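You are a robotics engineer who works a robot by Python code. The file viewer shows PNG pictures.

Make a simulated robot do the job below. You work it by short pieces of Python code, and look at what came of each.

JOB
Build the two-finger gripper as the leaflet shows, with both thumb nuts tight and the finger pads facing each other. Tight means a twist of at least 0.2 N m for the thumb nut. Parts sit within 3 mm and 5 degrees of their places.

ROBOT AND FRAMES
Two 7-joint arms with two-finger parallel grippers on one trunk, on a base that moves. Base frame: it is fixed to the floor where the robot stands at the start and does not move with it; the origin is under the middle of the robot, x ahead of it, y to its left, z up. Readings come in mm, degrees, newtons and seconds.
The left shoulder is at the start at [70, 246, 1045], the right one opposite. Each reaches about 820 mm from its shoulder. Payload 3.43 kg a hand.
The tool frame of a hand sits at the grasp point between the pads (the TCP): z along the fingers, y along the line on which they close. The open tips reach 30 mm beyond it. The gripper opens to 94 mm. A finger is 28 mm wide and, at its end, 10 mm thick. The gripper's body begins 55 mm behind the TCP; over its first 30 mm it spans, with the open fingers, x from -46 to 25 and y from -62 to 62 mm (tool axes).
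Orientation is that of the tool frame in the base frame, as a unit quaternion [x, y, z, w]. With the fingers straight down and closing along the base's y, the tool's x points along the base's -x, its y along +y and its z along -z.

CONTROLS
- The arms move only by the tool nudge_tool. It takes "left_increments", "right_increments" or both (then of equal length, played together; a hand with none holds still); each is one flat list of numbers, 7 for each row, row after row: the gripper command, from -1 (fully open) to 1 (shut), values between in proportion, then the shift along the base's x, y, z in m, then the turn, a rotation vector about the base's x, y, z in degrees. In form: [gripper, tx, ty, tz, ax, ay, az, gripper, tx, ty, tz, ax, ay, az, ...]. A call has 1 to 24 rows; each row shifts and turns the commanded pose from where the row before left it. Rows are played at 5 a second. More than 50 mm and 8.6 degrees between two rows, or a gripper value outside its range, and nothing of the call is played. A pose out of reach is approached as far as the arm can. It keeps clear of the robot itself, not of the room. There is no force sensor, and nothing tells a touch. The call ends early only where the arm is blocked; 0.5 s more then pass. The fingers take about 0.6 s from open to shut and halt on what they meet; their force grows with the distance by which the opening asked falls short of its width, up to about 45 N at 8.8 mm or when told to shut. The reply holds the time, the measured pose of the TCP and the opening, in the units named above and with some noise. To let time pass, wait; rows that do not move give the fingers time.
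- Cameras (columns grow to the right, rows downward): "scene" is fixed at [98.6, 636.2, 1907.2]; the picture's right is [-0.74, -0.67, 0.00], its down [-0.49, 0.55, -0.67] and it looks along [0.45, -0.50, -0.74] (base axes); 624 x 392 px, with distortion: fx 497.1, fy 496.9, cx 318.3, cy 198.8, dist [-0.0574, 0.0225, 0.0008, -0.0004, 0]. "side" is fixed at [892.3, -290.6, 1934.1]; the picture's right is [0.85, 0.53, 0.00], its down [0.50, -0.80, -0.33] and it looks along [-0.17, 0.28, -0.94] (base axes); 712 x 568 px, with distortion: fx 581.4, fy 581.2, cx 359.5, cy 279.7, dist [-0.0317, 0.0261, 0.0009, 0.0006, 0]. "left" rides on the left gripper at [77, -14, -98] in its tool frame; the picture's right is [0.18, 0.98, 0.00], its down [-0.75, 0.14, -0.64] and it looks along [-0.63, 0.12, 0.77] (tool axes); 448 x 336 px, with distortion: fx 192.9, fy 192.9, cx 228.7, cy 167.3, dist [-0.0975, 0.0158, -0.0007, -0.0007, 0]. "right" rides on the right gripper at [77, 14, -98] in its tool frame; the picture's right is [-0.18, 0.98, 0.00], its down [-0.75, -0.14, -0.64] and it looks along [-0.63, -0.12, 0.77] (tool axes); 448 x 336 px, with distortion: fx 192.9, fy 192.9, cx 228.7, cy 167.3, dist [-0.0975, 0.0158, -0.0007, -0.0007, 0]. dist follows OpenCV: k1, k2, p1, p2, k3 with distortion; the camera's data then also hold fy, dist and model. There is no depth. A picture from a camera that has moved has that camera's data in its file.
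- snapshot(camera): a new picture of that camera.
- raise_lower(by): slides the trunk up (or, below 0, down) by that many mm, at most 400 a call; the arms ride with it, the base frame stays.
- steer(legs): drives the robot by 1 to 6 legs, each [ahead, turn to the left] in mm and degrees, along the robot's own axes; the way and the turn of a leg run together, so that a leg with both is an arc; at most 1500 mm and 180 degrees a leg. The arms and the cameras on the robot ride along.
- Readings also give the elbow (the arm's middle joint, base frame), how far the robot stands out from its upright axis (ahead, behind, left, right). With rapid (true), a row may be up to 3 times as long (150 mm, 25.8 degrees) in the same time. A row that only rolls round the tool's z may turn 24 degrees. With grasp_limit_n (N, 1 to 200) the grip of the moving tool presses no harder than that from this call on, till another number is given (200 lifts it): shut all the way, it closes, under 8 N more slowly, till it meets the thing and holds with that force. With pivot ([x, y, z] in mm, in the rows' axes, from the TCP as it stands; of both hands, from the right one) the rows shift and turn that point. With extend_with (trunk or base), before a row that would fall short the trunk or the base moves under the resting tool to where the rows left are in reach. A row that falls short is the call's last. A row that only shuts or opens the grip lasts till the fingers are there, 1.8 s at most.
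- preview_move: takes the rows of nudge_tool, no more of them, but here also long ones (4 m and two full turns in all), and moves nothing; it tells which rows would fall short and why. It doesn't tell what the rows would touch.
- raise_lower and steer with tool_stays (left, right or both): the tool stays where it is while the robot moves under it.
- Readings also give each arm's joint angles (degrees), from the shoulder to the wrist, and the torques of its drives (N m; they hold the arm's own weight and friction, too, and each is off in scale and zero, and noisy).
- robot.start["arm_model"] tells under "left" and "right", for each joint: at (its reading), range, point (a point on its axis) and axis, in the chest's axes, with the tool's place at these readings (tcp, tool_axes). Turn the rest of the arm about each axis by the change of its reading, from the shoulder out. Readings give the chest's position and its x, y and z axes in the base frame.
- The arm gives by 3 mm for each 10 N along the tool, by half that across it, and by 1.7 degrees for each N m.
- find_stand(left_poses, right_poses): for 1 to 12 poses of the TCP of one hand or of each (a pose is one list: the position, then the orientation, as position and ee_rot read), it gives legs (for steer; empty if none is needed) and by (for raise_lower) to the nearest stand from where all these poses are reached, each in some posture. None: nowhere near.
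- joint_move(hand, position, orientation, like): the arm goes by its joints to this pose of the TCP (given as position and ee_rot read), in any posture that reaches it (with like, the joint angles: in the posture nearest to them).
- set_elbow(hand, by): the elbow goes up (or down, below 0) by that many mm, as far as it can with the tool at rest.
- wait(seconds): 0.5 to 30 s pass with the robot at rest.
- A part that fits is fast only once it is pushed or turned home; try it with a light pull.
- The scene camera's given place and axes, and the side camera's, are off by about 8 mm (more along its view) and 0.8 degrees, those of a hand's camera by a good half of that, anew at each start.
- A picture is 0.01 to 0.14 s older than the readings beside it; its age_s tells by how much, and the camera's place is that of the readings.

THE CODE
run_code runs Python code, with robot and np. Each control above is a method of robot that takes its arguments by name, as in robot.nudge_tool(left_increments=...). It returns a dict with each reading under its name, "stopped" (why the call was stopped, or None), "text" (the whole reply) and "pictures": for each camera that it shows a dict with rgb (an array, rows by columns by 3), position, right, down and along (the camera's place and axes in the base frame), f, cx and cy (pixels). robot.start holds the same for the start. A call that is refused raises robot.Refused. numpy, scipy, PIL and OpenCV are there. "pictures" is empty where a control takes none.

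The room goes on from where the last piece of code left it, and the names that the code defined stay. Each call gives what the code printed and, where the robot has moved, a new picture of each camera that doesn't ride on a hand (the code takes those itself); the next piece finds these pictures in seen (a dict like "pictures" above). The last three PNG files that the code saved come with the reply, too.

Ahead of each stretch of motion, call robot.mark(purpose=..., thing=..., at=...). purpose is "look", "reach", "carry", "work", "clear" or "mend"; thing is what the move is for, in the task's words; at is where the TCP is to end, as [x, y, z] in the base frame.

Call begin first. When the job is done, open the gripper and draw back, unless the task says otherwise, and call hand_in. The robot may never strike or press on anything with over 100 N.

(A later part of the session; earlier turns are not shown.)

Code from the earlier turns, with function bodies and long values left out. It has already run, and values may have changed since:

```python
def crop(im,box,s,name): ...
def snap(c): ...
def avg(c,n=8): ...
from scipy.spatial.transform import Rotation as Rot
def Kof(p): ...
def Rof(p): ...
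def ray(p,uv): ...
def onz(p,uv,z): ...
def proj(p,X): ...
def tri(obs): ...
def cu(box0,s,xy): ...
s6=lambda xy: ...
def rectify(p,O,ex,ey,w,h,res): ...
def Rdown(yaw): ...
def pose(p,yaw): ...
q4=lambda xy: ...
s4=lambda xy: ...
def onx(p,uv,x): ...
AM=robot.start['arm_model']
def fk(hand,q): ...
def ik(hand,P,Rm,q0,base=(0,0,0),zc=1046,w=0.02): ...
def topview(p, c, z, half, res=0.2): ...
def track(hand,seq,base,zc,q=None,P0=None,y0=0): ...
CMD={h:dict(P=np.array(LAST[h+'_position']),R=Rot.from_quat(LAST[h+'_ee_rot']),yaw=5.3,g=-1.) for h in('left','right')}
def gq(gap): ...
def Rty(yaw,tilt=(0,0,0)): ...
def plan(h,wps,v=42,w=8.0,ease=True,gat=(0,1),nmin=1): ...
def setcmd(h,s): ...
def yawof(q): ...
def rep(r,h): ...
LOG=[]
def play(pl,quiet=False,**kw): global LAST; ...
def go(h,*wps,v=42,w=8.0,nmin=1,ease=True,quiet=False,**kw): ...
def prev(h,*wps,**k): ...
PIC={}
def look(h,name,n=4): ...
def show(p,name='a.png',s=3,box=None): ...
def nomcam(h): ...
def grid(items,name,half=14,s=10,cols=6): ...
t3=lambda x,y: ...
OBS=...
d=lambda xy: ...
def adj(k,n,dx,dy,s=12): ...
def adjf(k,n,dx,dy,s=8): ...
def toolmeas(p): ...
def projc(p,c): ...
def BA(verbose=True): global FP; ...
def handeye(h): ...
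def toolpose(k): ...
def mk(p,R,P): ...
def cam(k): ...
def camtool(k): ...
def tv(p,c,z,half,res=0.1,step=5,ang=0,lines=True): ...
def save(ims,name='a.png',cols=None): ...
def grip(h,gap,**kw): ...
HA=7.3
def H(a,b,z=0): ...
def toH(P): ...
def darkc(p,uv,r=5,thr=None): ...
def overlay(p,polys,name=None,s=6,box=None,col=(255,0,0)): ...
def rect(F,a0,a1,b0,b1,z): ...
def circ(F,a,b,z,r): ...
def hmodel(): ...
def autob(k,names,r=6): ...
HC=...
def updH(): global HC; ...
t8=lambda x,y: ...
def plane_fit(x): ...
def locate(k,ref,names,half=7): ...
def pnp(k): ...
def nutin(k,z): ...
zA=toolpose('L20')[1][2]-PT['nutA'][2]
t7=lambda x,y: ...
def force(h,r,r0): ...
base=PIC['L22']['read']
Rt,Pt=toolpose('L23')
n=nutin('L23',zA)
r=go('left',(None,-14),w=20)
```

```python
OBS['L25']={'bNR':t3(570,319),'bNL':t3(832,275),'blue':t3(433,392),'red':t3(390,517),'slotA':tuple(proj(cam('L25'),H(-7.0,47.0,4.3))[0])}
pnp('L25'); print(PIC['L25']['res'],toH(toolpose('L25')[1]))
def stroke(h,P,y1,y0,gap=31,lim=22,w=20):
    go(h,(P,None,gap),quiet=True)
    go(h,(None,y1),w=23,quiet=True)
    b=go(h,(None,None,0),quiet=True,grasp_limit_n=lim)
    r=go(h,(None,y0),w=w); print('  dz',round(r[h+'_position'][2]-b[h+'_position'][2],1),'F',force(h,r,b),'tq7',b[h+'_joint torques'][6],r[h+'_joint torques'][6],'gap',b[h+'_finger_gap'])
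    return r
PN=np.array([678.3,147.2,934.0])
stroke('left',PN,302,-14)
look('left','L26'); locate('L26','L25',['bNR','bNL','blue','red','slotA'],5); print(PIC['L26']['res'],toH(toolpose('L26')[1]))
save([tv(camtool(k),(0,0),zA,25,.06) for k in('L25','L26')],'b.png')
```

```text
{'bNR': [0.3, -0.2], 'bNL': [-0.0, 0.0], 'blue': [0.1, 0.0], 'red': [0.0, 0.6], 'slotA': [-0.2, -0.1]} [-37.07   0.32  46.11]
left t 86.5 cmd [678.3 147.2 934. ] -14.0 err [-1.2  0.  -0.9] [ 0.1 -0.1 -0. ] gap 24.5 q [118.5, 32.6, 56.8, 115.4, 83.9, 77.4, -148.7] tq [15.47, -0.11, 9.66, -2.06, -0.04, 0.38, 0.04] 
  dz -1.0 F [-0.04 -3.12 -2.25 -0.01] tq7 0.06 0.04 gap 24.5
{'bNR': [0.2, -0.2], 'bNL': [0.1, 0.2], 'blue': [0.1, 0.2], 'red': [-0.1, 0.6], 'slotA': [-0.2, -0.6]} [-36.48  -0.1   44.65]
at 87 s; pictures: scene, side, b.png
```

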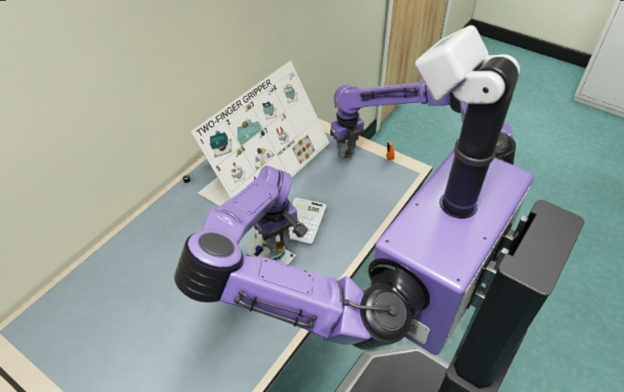

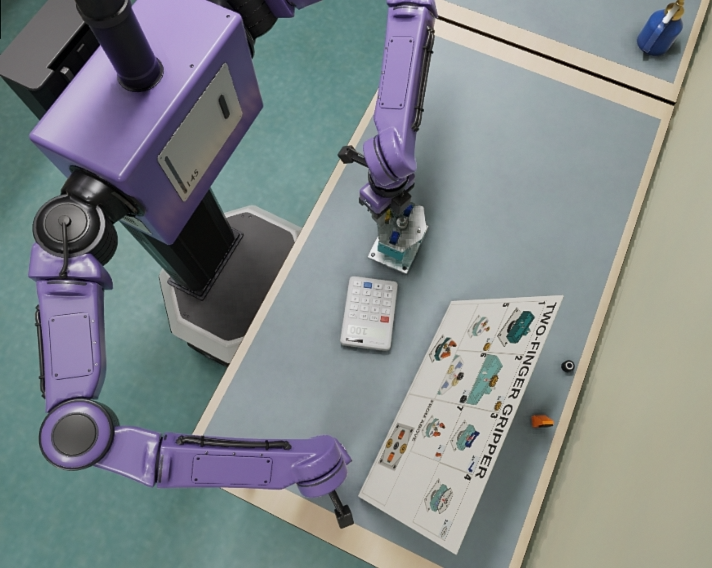

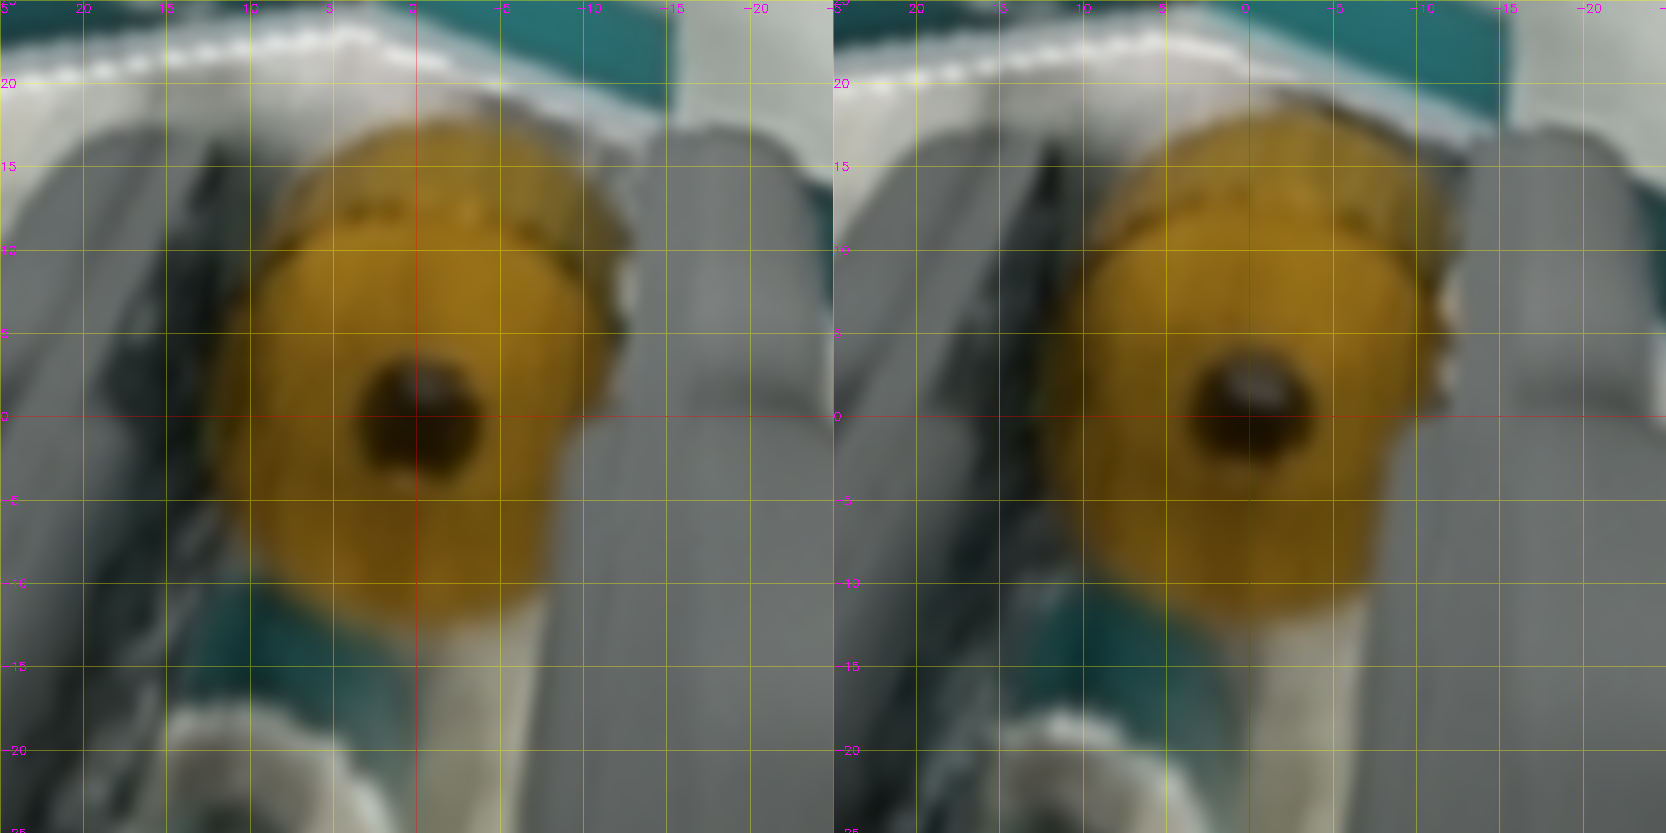

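```python
PN=np.array([678.3,147.2,934.2])
r=stroke('left',PN,302,-14)
look('left','L27'); locate('L27','L25',['bNR','bNL','blue','red','slotA'],5); print(PIC['L27']['res'],toH(toolpose('L27')[1]))
save([tv(camtool(k),(0,0),zA,25,.06) for k in('L26','L27')],'b.png')
```

```text
left t 96.4 cmd [678.3 147.2 934.2] -14.0 err [-2.6  1.2  0.9] [-0.1  0.1  0.1] gap 24.9 q [118.5, 32.5, 56.8, 115.3, 84.3, 77.4, -148.9] tq [16.79, 0.56, 10.87, -2.38, -0.13, -0.11, 0.12] 
  dz 0.9 F [-0.77 -0.74 -3.94 -0.06] tq7 0.09 0.12 gap 25.1
{'bNR': [0.2, -0.2], 'bNL': [-0.0, 0.3], 'blue': [0.2, 0.2], 'red': [0.1, 0.6], 'slotA': [-0.4, -0.8]} [-37.09   0.32  45.12]
at 96 s; pictures: scene, side, b.png
```

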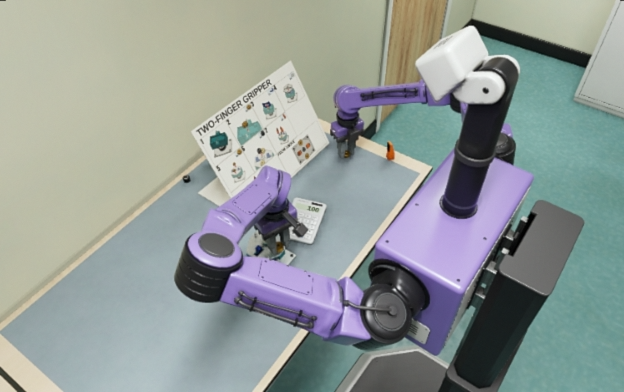

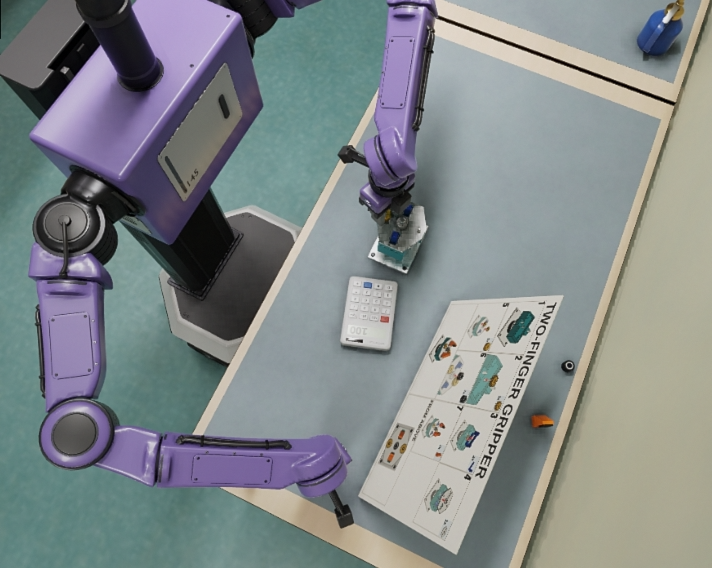

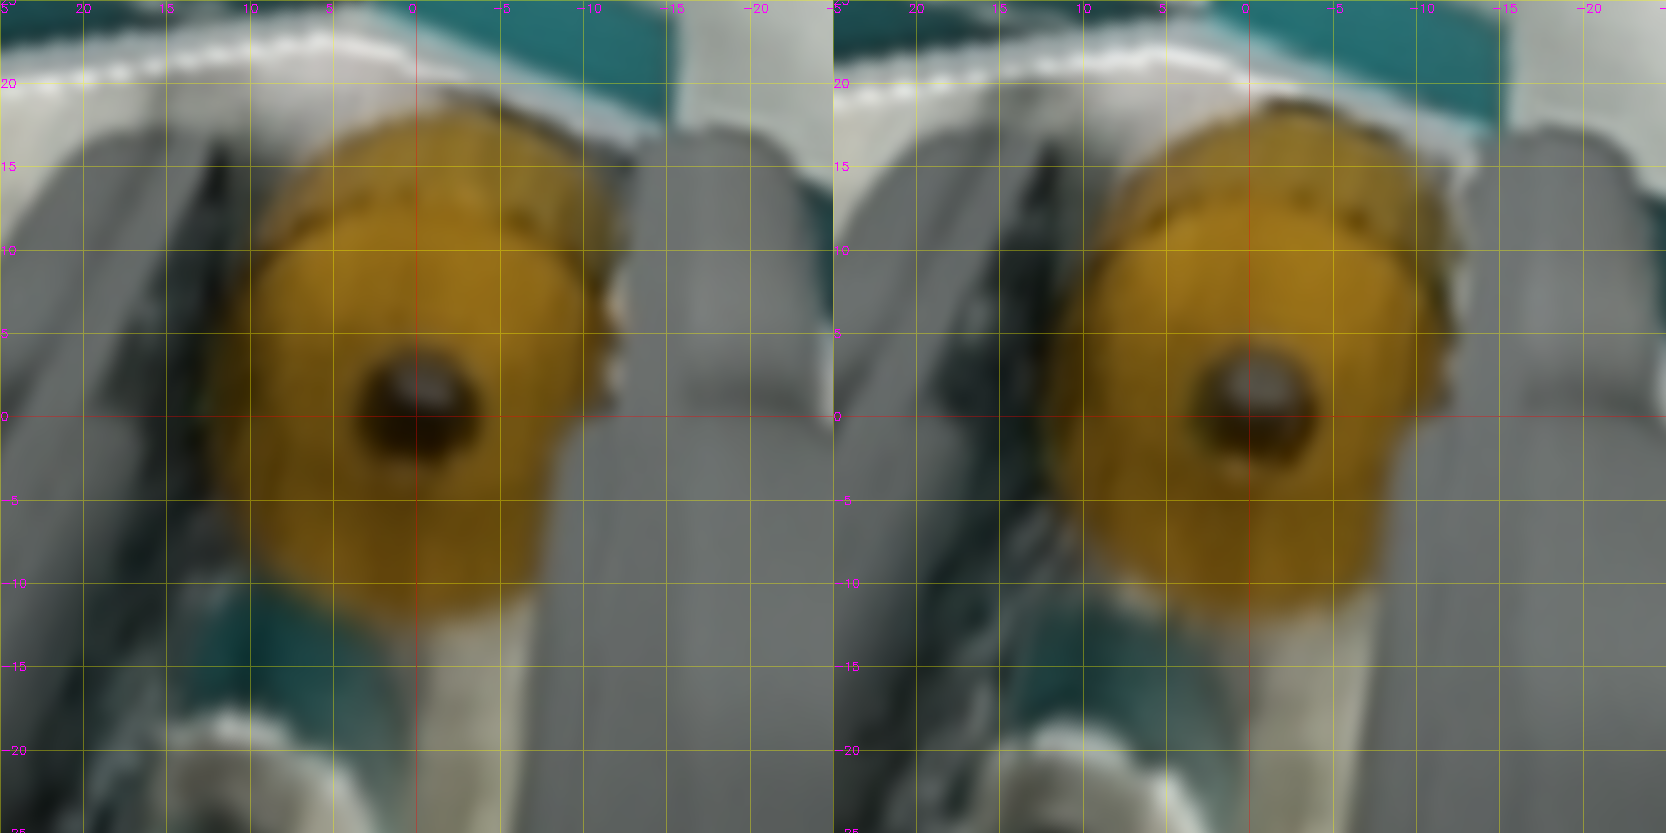

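```python
def stroke2(h,P,y1,ys,gap=31,lim=22,w=20,sgn=1,thr=.17):
    go(h,(P,None,gap),quiet=True)
    go(h,(None,y1),w=23,quiet=True)
    b=go(h,(None,None,0),quiet=True,grasp_limit_n=lim); print('start tq7',b[h+'_joint torques'][6],'gap',b[h+'_finger_gap'])
    for y in ys:
        r=go(h,(None,y),w=w); t=sgn*(0.09-r[h+'_joint torques'][6]) if h=='left' else r[h+'_joint torques'][6]-0.13
        print('   twist',round(t,2),'F',force(h,r,b))
        if t>thr: return True
    return False
tight=stroke2('left',PN,302,[144,-14])
look('left','L28'); show('L28','a.png',6,(170,60,340,200))
```

```text
start tq7 0.03 gap 24.4
left t 104.9 cmd [678.3 147.2 934.2] 144.0 err [ 0.1 -0.4  0.4] [ 0.1 -0.  -0.1] gap 24.6 q [113.8, 34.9, 61.8, 115.2, 78.7, 82.5, 8.3] tq [14.33, -0.57, 8.97, -0.86, 0.16, 0.43, 0.02] 
   twist 0.07 F [ 0.92 -3.21  0.69 -0.  ]
left t 107.9 cmd [678.3 147.2 934.2] -14.0 err [-0.5  0.8 -0.1] [-0.3  0.2  0.2] gap 24.6 q [118.7, 32.6, 56.7, 115.3, 84.5, 77.3, -148.9] tq [16.44, -0.25, 11.07, -2.36, -0.16, 0.08, 0.11] 
   twist -0.02 F [-1.6  -1.93 -4.45 -0.09]
at 108 s; pictures: scene, side, a.png
```

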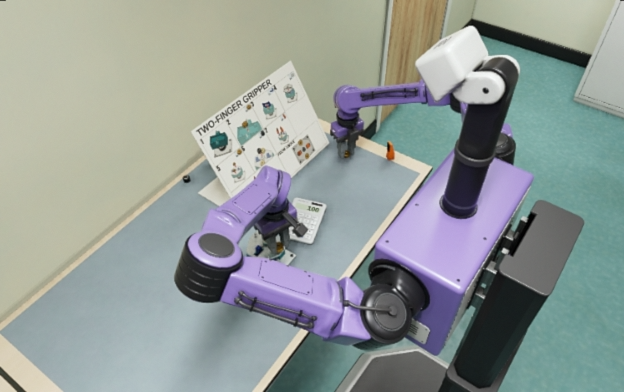

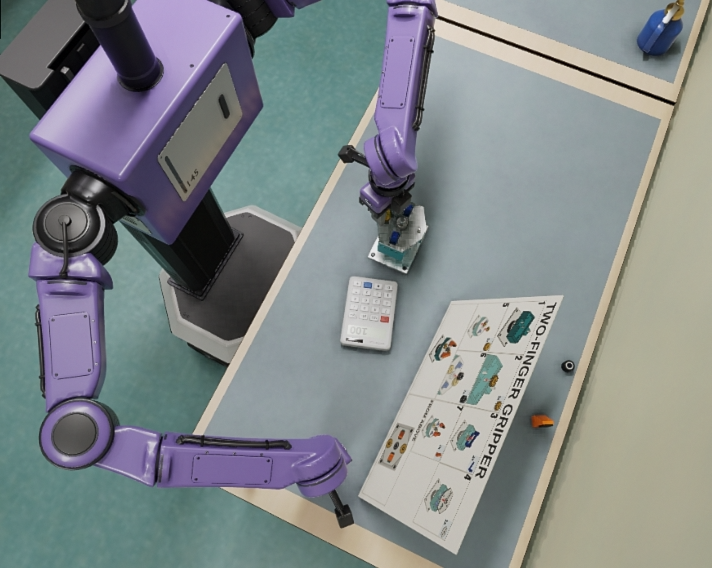

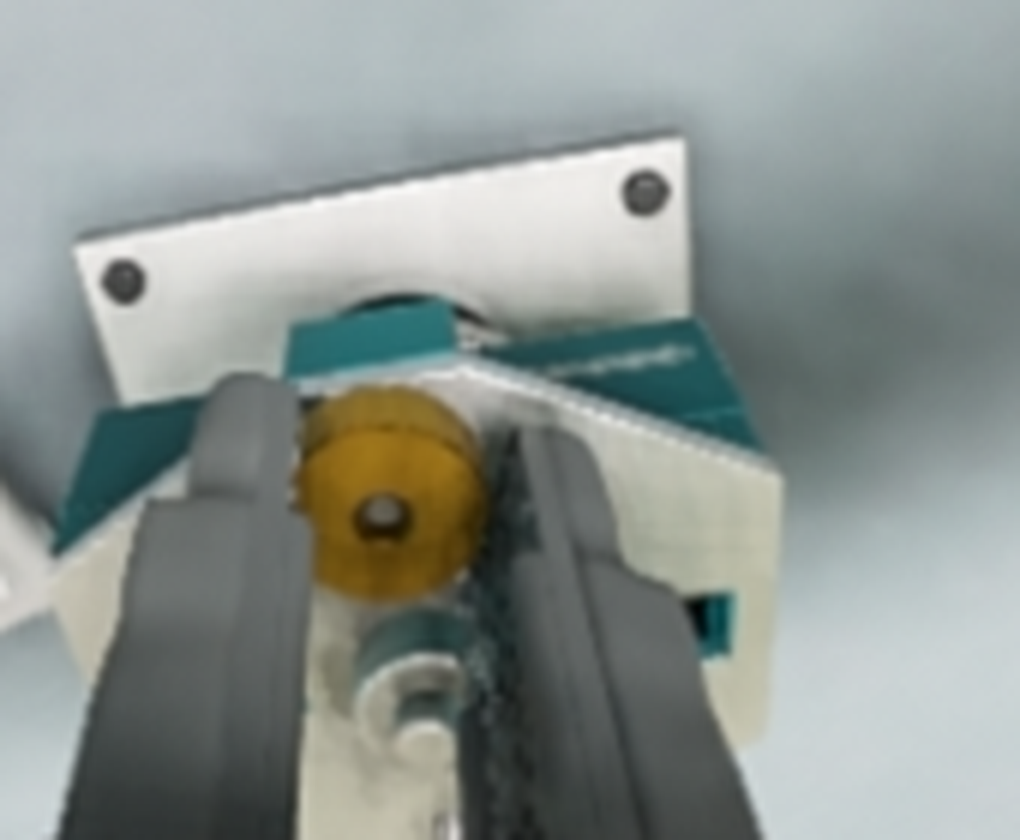

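```python
PN=np.array([678.3,147.2,933.7])
tight=stroke2('left',PN,302,[197,92,-14]); print(tight)
look('left','L29'); show('L29','a.png',6,(170,60,340,200))
```

```text
start tq7 0.13 gap 25.0
left t 115.7 cmd [678.3 147.2 933.7] 197.0 err [ 0.8 -0.7 -0.1] [-0.   0.1 -0.2] gap 24.9 q [111.5, 36.1, 64.4, 115.2, 76.5, 84.9, 60.4] tq [14.33, -0.76, 9.05, -0.91, 0.12, 0.48, 0.02] 
   twist 0.07 F [ 2.26 -2.84  0.13  0.08]
left t 117.8 cmd [678.3 147.2 933.7] 92.0 err [ 0.5 -0.2 -0.1] [0.1 0.1 0.1] gap 24.8 q [116.0, 33.9, 59.7, 115.1, 81.2, 80.6, -43.4] tq [14.69, -0.31, 9.98, -1.58, -0.15, -0.12, -0.02] 
   twist 0.11 F [-0.07 -0.52 -0.23  0.11]
left t 120.0 cmd [678.3 147.2 933.7] -14.0 err [-2.  -1.2 -0.1] [0.1 0.1 0.2] gap 25.0 q [118.9, 32.4, 56.7, 115.3, 84.6, 77.6, -148.9] tq [14.08, -0.77, 9.18, -2.03, -0.17, 0.28, 0.04] 
   twist 0.05 F [ 0.21 -2.39  0.61  0.04]
False
at 120 s; pictures: scene, side, a.png
```

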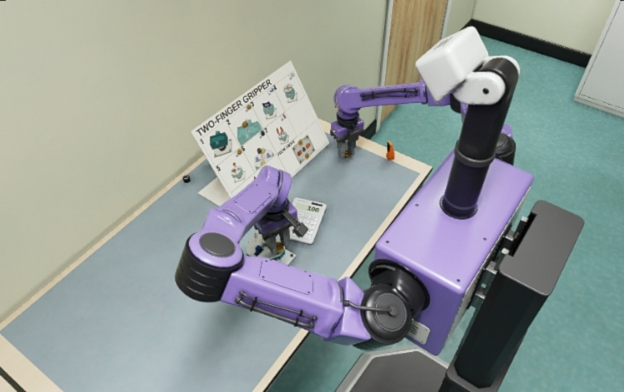

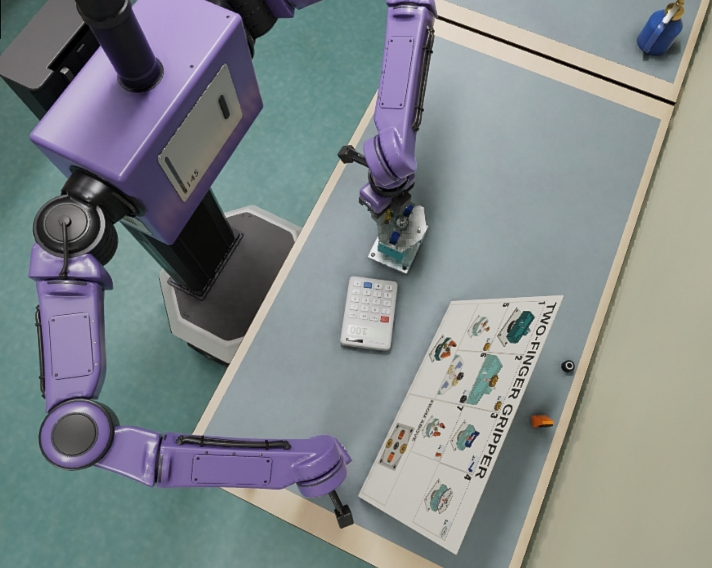

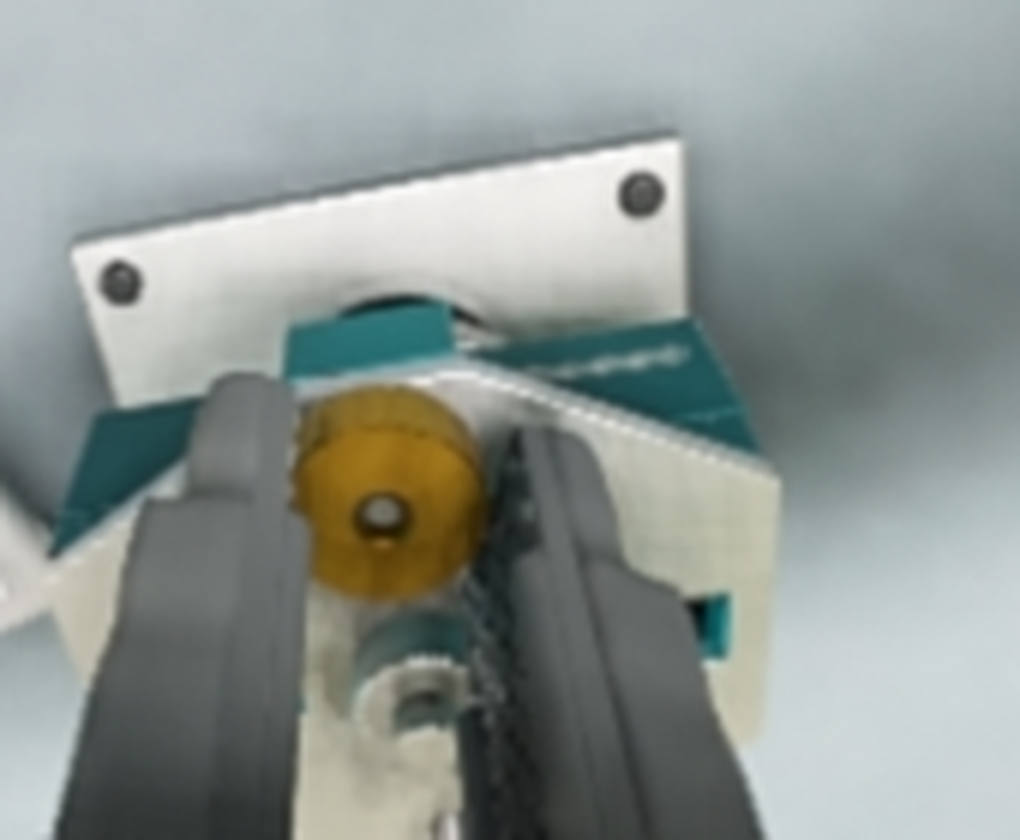

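```python
ims=[]
for k in('L25','L26','L27','L28','L29'):
    if k in('L28','L29'): locate(k,'L25',['bNR','bNL','blue','red','slotA'],5)
    c=cam(k); print(k,toH(toolpose(k)[1]),PIC[k]['res'])
    ims.append(tv(c,H(-37,0),HC[2]+17.8,20,.065,ang=HA))
save(ims,'a.png',3)
for cmdv,r in LOG[-32:]:
    print(r['clock'],round(cmdv['left']['yaw']),cmdv['left']['g'].round(2),r['left_finger_gap'],r['left_joint torques'],r['left_joint angles'][6],round(yawof(r['left_ee_rot']),1))
```

```text
L25 [-37.07   0.32  46.11] {'bNR': [0.3, -0.2], 'bNL': [-0.0, 0.0], 'blue': [0.1, 0.0], 'red': [0.0, 0.6], 'slotA': [-0.2, -0.1]}
L26 [-36.48  -0.1   44.65] {'bNR': [0.2, -0.2], 'bNL': [0.1, 0.2], 'blue': [0.1, 0.2], 'red': [-0.1, 0.6], 'slotA': [-0.2, -0.6]}
L27 [-37.09   0.32  45.12] {'bNR': [0.2, -0.2], 'bNL': [-0.0, 0.3], 'blue': [0.2, 0.2], 'red': [0.1, 0.6], 'slotA': [-0.4, -0.8]}
L28 [-36.88   0.3   45.15] {'bNR': [0.3, -0.2], 'bNL': [0.1, 0.4], 'blue': [0.3, 0.2], 'red': [-0.3, 0.3], 'slotA': [-0.2, -0.6]}
L29 [-37.34   0.2   45.3 ] {'bNR': [0.3, -0.1], 'bNL': [0.0, 0.3], 'blue': [0.2, 0.3], 'red': [-0.1, 0.5], 'slotA': [-0.1, -1.0]}
59.4 290 0.15 40.0 [7.65, -3.86, 8.58, -0.13, -0.09, -0.02, 0.11] 132.1 -70.2
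60.6 290 0.15 40.0 [8.54, -3.99, 8.75, -0.36, -0.08, 0.05, 0.11] 132.1 -70.2
61.6 290 0.15 40.0 [8.23, -4.05, 8.61, -0.39, -0.02, 0.02, 0.12] 131.8 -70.2
65.2 290 0.15 40.0 [9.75, -1.88, 8.38, 1.5, -0.05, 0.06, 0.12] 150.9 -70.2
66.6 290 0.15 40.0 [9.18, -0.81, 8.01, 2.53, -0.13, -0.05, 0.1] 154.6 -70.2
67.7 290 1.0 25.0 [9.87, -1.93, 8.31, 2.24, -0.03, 0.1, 0.1] 154.6 -70.2
69.7 302 1.0 25.0 [14.25, -0.14, 10.25, -1.09, -0.09, -0.03, 0.07] 162.4 -58.0
70.8 302 1.0 25.0 [14.21, -1.01, 10.49, -0.7, -0.14, -0.04, 0.15] 162.7 -58.0
71.6 302 1.0 25.0 [14.25, -1.0, 10.57, -1.19, -0.19, -0.17, 0.08] 163.0 -57.9
72.0 302 1.0 25.0 [13.83, -0.67, 10.45, -1.05, -0.27, -0.25, 0.1] 163.0 -57.9
72.3 302 1.0 25.0 [12.03, -0.97, 8.89, -0.46, -0.24, -0.38, 0.14] 163.0 -57.9
74.7 142 1.0 25.0 [12.34, -0.35, 7.4, -0.64, -0.1, 0.07, 0.05] 6.3 142.4
77.0 -14 1.0 25.0 [13.49, -1.15, 8.39, -2.31, -0.45, -0.22, 0.05] -149.0 -13.8
78.0 -14 0.34 31.1 [14.72, -0.15, 9.66, -1.65, -0.04, 0.08, 0.13] -149.4 -14.1
81.6 302 0.34 31.1 [13.97, -0.04, 10.65, -0.58, -0.09, 0.05, 0.14] 163.9 -57.9
82.5 302 1.0 24.5 [14.55, -1.31, 10.3, -0.8, -0.01, 0.05, 0.06] 163.9 -57.9
86.5 -14 1.0 24.5 [15.47, -0.11, 9.66, -2.06, -0.04, 0.38, 0.04] -148.7 -14.0
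87.4 -14 0.34 31.5 [14.44, -0.5, 9.56, -1.97, -0.04, 0.07, 0.1] -148.9 -14.0
91.0 302 0.34 31.5 [14.02, -0.25, 10.55, -0.89, -0.01, 0.08, 0.15] 163.9 -58.2
91.9 302 1.0 25.1 [14.85, -0.01, 10.39, -0.8, -0.12, -0.09, 0.09] 163.9 -58.2
96.4 -14 1.0 24.9 [16.79, 0.56, 10.87, -2.38, -0.13, -0.11, 0.12] -148.9 -13.9
98.1 -14 0.34 31.3 [13.93, -0.12, 9.4, -1.6, -0.14, -0.04, 0.13] -149.0 -13.9
101.6 302 0.34 31.3 [14.12, -0.21, 10.45, -0.81, -0.05, 0.07, 0.14] 164.1 -58.0
102.5 302 1.0 24.4 [14.54, -0.52, 10.35, -0.47, 0.12, -0.1, 0.03] 164.1 -58.0
104.9 144 1.0 24.6 [14.33, -0.57, 8.97, -0.86, 0.16, 0.43, 0.02] 8.3 143.9
107.9 -14 1.0 24.6 [16.44, -0.25, 11.07, -2.36, -0.16, 0.08, 0.11] -148.9 -13.8
109.6 -14 0.34 30.9 [13.92, -0.02, 9.2, -1.59, -0.13, -0.03, 0.14] -148.6 -13.8
113.1 302 0.34 30.9 [13.98, -0.17, 10.27, -0.32, -0.07, 0.06, 0.13] 164.2 -57.9
113.7 302 1.0 25.0 [14.59, -1.14, 10.37, -0.66, -0.23, -0.02, 0.13] 164.2 -57.9
115.7 197 1.0 24.9 [14.33, -0.76, 9.05, -0.91, 0.12, 0.48, 0.02] 60.4 -163.2
117.8 92 1.0 24.8 [14.69, -0.31, 9.98, -1.58, -0.15, -0.12, -0.02] -43.4 92.1
120.0 -14 1.0 25.0 [14.08, -0.77, 9.18, -2.03, -0.17, 0.28, 0.04] -148.9 -13.8
at 120 s; pictures: a.png
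```

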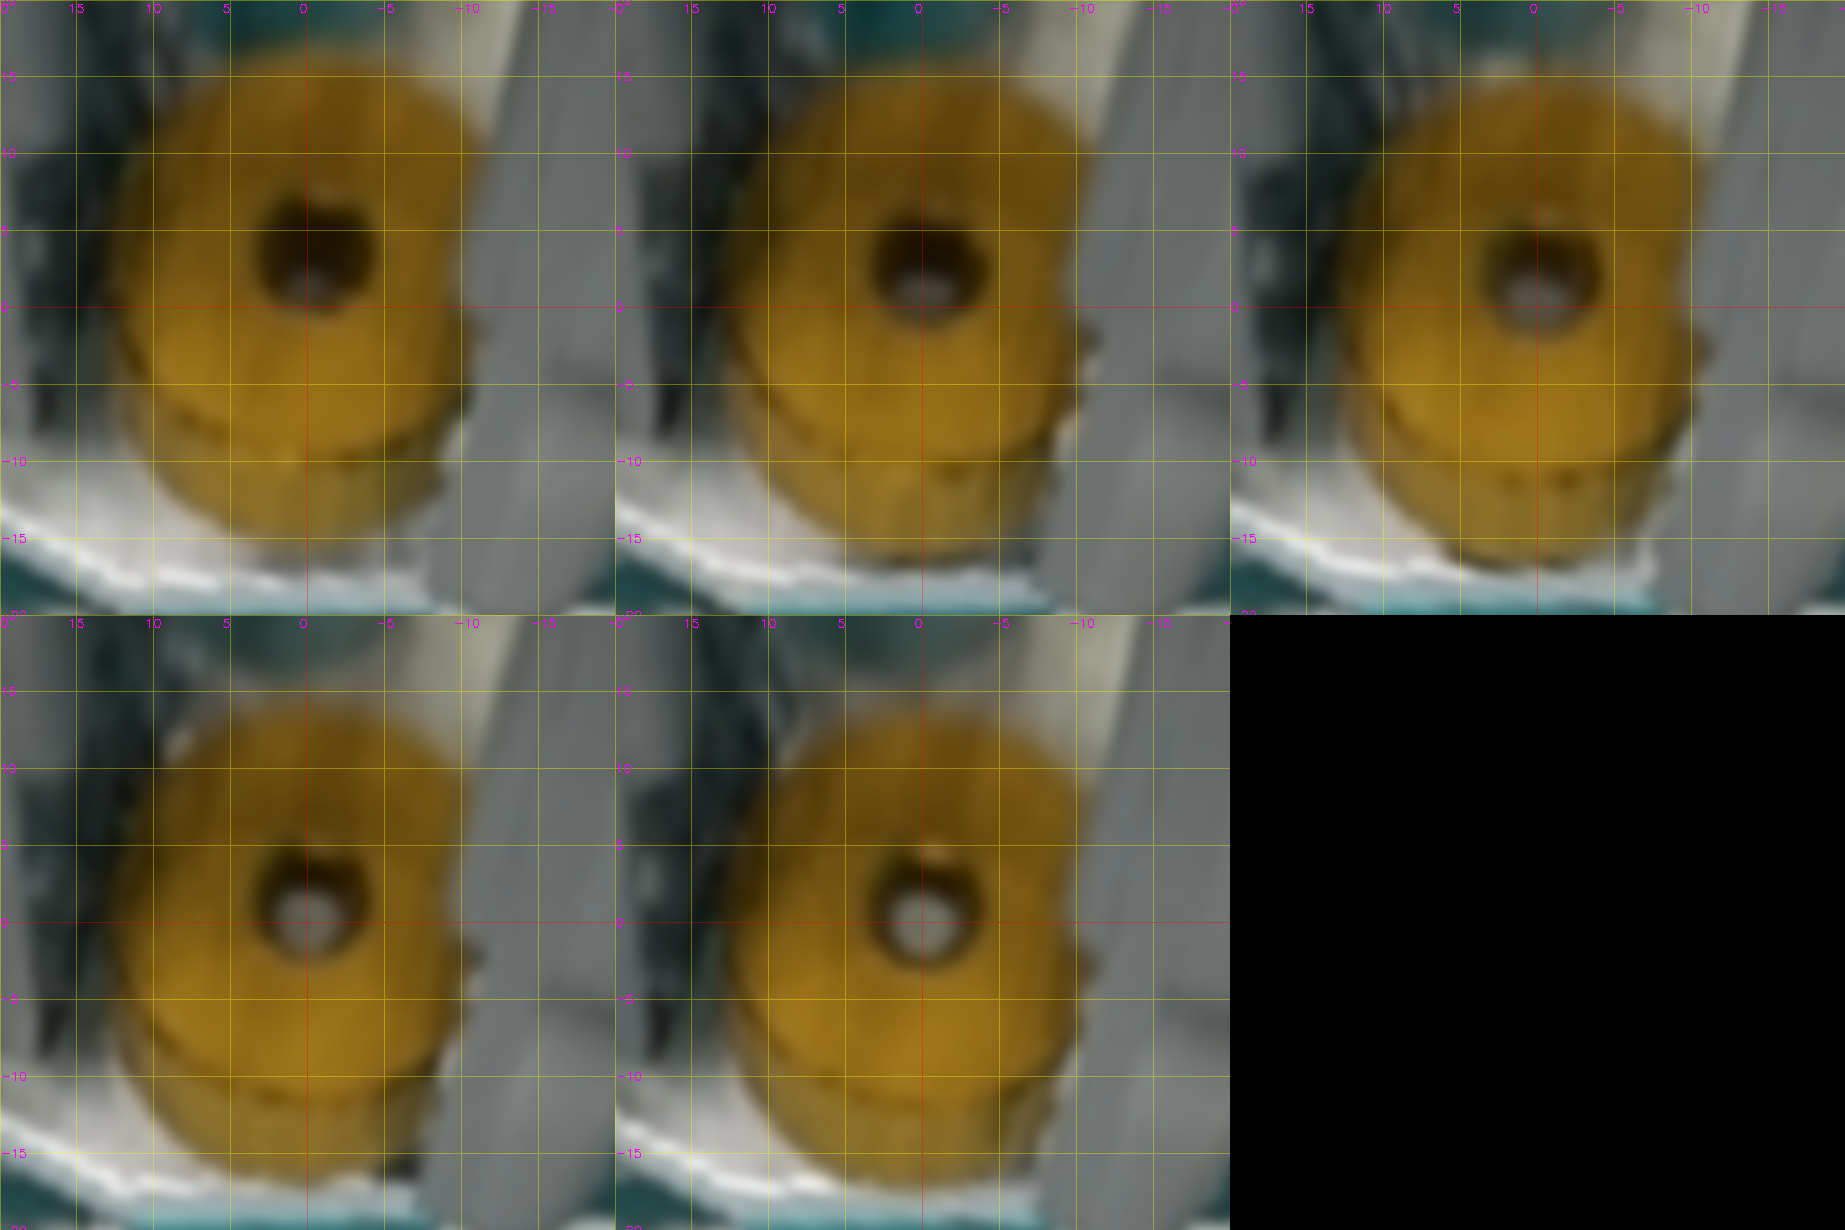

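```python
PN=np.array([678.3,147.2,933.5])
tight=stroke2('left',PN,302,[223,144,65,-14],thr=.15); print(tight)
look('left','L30'); show('L30','a.png',6,(170,60,340,200))
```

```text
start tq7 -0.1 gap 24.7
left t 126.8 cmd [678.3 147.2 933.5] 223.0 err [-0.2  0.2  0.3] [-0.  -0.   0.1] gap 25.0 q [110.4, 36.4, 65.6, 115.2, 75.1, 86.2, 86.5] tq [14.98, -0.35, 10.03, -0.77, -0.14, 0.07, -0.01] 
   twist 0.1 F [ 0.66 -1.32 -0.48 -0.1 ]
left t 128.4 cmd [678.3 147.2 933.5] 144.0 err [-0.3  0.1  0. ] [-0.3  0.2  0.3] gap 25.0 q [114.1, 35.0, 61.6, 115.2, 79.4, 82.3, 8.2] tq [15.79, 0.09, 10.11, -2.15, -0.46, 0.14, -0.14] 
   twist 0.23 F [-0.75 -3.33 -2.34  0.01]
True
at 128 s; pictures: scene, side, a.png
```

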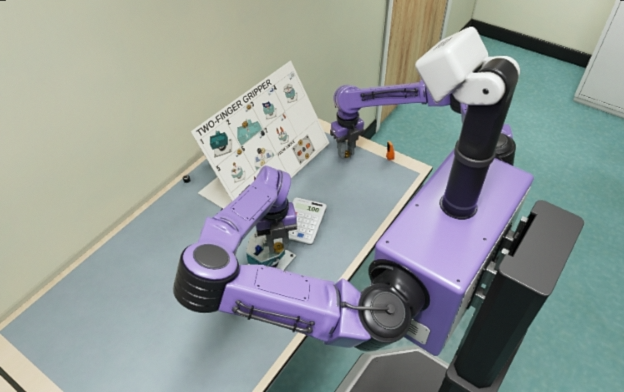

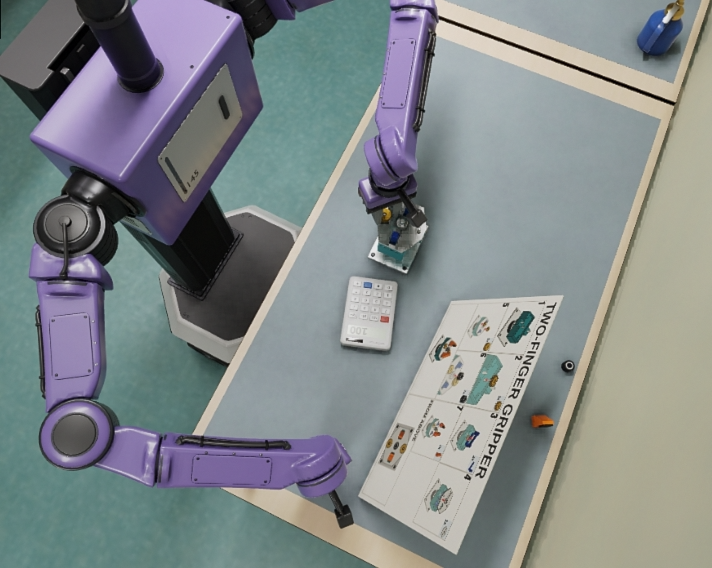

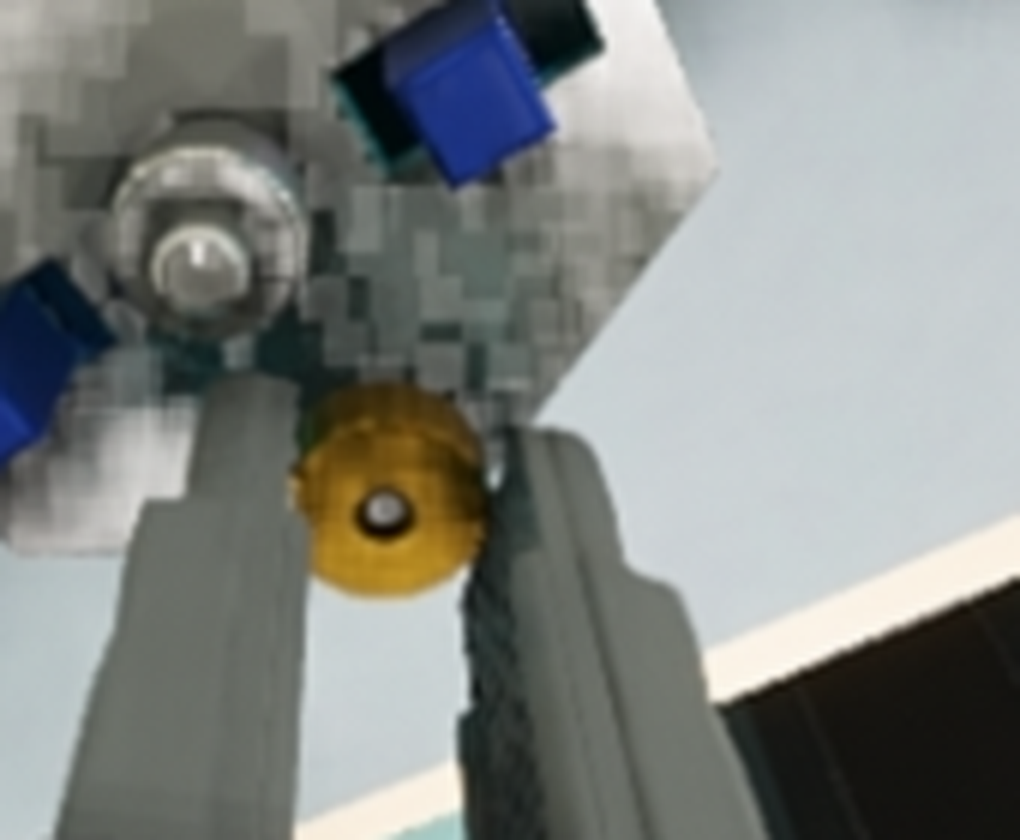

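```python
for i in range(5):
    r=go('left',(None,CMD['left']['yaw']-8),w=4,**({'grasp_limit_n':36} if i==0 else {})); t=0.11-r['left_joint torques'][6]; print('  twist',round(t,2))
    if t>.4: break
look('left','L31'); show('L31','a.png',6,(170,60,340,200))
```

```text
left t 129.4 cmd [678.3 147.2 933.5] 136.0 err [-1.   0.3  0.8] [-0.1 -0.1  0.5] gap 24.7 q [114.6, 34.8, 61.2, 115.5, 79.4, 81.9, 0.8] tq [15.0, -0.08, 9.59, -1.1, -0.12, 0.14, -0.16] 
  twist 0.27
left t 130.4 cmd [678.3 147.2 933.5] 128.0 err [-0.9  0.4  0.9] [0.1 0.1 0.4] gap 24.6 q [114.9, 34.6, 60.9, 115.3, 79.9, 81.7, -7.3] tq [15.47, -0.97, 10.73, -2.22, -0.18, -0.08, -0.11] 
  twist 0.22
left t 131.6 cmd [678.3 147.2 933.5] 120.0 err [-0.6 -0.1  1. ] [-0.   0.2  0.2] gap 24.5 q [115.2, 34.4, 60.6, 115.3, 80.3, 81.4, -15.6] tq [14.82, 0.38, 9.42, -1.24, -0.08, 0.24, 0.04] 
  twist 0.07
left t 132.6 cmd [678.3 147.2 933.5] 112.0 err [-0.8  0.6  1. ] [-0.   0.2  0.4] gap 24.4 q [115.5, 34.3, 60.3, 115.3, 80.6, 81.1, -23.3] tq [14.48, -1.23, 9.96, -1.87, -0.16, -0.15, -0.17] 
  twist 0.28
left t 133.5 cmd [678.3 147.2 933.5] 104.0 err [-0.7  0.4  1. ] [-0.   0.2  0.7] gap 24.5 q [115.7, 34.1, 60.0, 115.2, 80.9, 80.9, -30.9] tq [15.09, -1.16, 9.9, -1.44, -0.35, -0.25, -0.19] 
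  twist 0.3
at 133 s; pictures: scene, side, a.png
```

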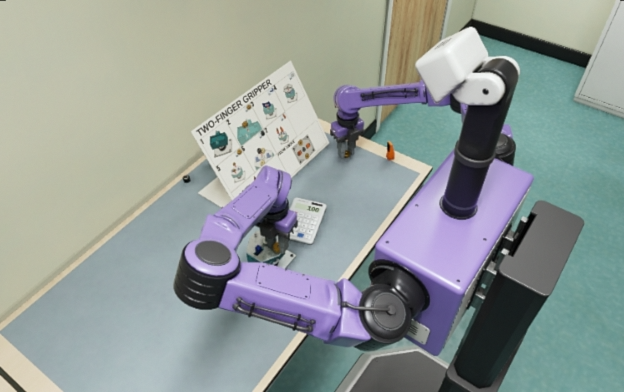

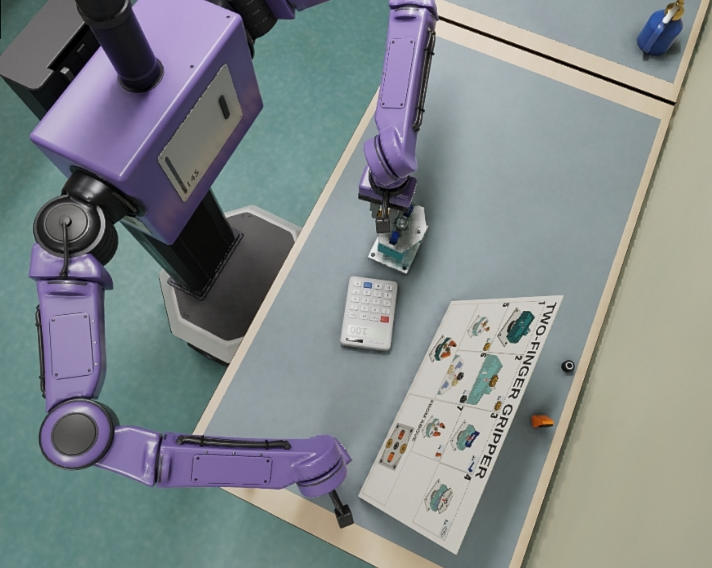

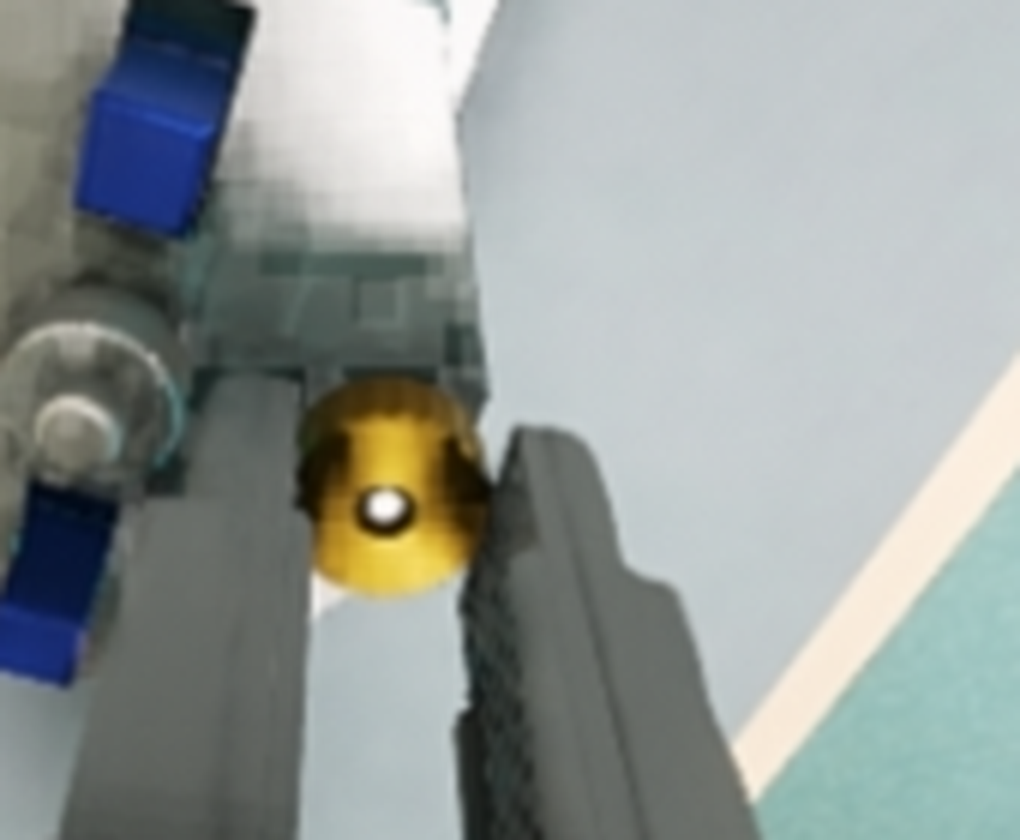

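```python
go('left',(None,None,31),quiet=True)
go('left',(None,45),w=20,quiet=True)
go('left',(PN+[0,0,-4.8],),quiet=True)
b=go('left',(None,None,0),grasp_limit_n=45)
for i in range(6):
    r=go('left',(None,CMD['left']['yaw']-3),w=1.5); t=0.11-r['left_joint torques'][6]; print('  twist',round(t,2))
    if t>.45: break
look('left','L32'); show('L32','a.png',6,(170,60,340,200))
```

```text
left t 136.8 cmd [678.3 147.2 928.7] 45.0 err [-1.3 -0.4  0.8] [0.1 0.  0.2] gap 24.6 q [117.1, 32.9, 57.8, 115.1, 82.6, 78.4, -89.8] tq [14.59, 0.03, 9.63, -1.72, -0.12, -0.01, 0.17] 
left t 137.7 cmd [678.3 147.2 928.7] 42.0 err [-1.3 -0.4  0.8] [0.1 0.  0.6] gap 24.6 q [117.2, 32.8, 57.8, 115.1, 82.7, 78.4, -92.3] tq [14.94, -0.48, 9.73, -1.6, -0.15, -0.08, -0.22] 
  twist 0.33
left t 138.5 cmd [678.3 147.2 928.7] 39.0 err [-1.3 -0.5  0.8] [0.  0.  0.6] gap 24.6 q [117.2, 32.8, 57.7, 115.1, 82.7, 78.3, -95.3] tq [14.57, -0.7, 9.85, -1.6, -0.23, -0.06, -0.17] 
  twist 0.28
left t 139.3 cmd [678.3 147.2 928.7] 36.0 err [-1.3 -0.4  0.8] [0.1 0.  0.7] gap 24.6 q [117.4, 32.9, 57.6, 115.2, 82.8, 78.2, -98.0] tq [14.46, 0.11, 9.0, -0.99, -0.17, 0.07, -0.26] 
  twist 0.37
left t 140.2 cmd [678.3 147.2 928.7] 33.0 err [-1.3 -0.4  0.8] [ 0.1 -0.1  0.6] gap 24.6 q [117.5, 32.8, 57.5, 115.3, 82.8, 78.1, -101.1] tq [14.54, -0.88, 8.84, -1.47, -0.07, 0.5, -0.21] 
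  twist 0.32
left t 141.0 cmd [678.3 147.2 928.7] 30.0 err [-1.3 -0.4  0.8] [ 0.1 -0.1  0.6] gap 24.6 q [117.5, 32.8, 57.4, 115.3, 82.9, 77.9, -104.1] tq [13.94, -0.82, 8.74, -1.41, -0.09, 0.37, -0.22] 
  twist 0.33
left t 141.8 cmd [678.3 147.2 928.7] 27.0 err [-1.3 -0.4  0.8] [ 0.1 -0.1  0.8] gap 24.6 q [117.6, 32.6, 57.3, 115.2, 83.0, 77.9, -106.8] tq [14.8, -1.14, 9.62, -1.83, -0.19, 0.0, -0.25] 
  twist 0.36
at 142 s; pictures: scene, side, a.png
```

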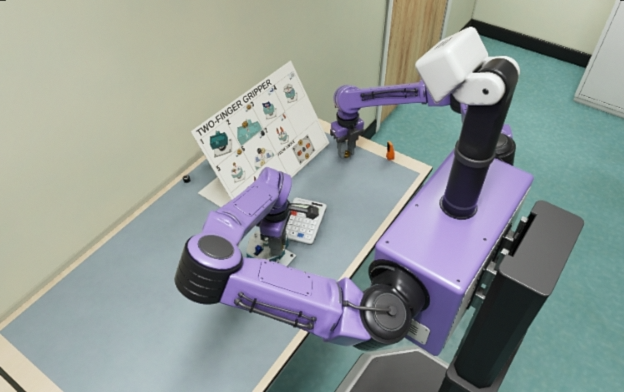

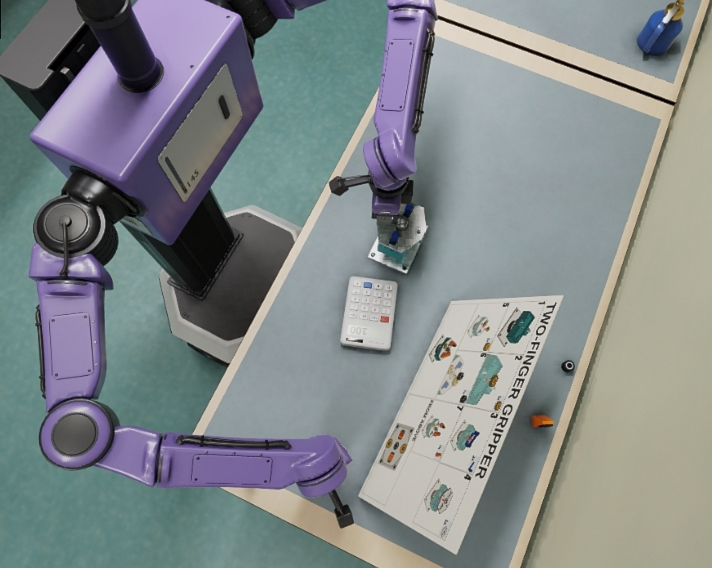

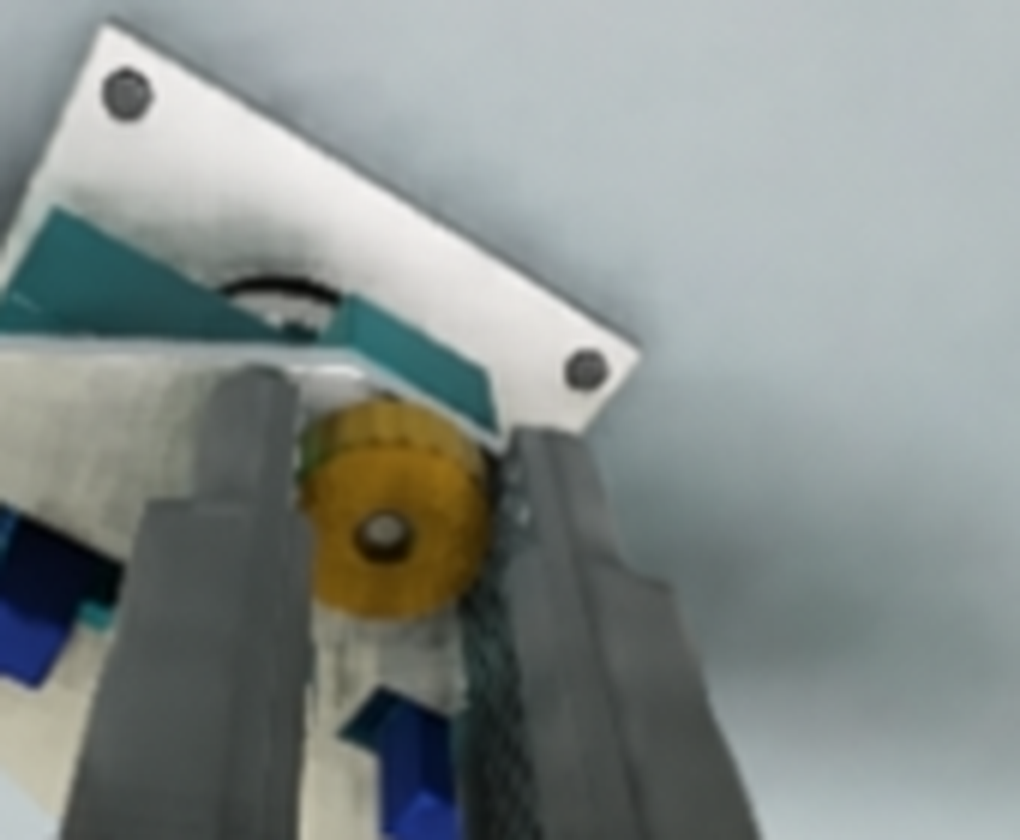

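```python
r=go('left',(None,0),w=6); print('  twist',round(0.11-r['left_joint torques'][6],2))
look('left','L33'); show('L33','a.png',6,(170,60,340,200))
```

```text
left t 143.5 cmd [678.3 147.2 928.7] 0.0 err [-1.6 -0.3  0.8] [-0.1 -0.3  0.8] gap 24.4 q [118.3, 32.6, 56.6, 115.5, 83.7, 76.9, -133.7] tq [14.4, -0.81, 8.56, -1.14, -0.17, 0.4, -0.27] 
  twist 0.38
at 143 s; pictures: scene, side, a.png
```

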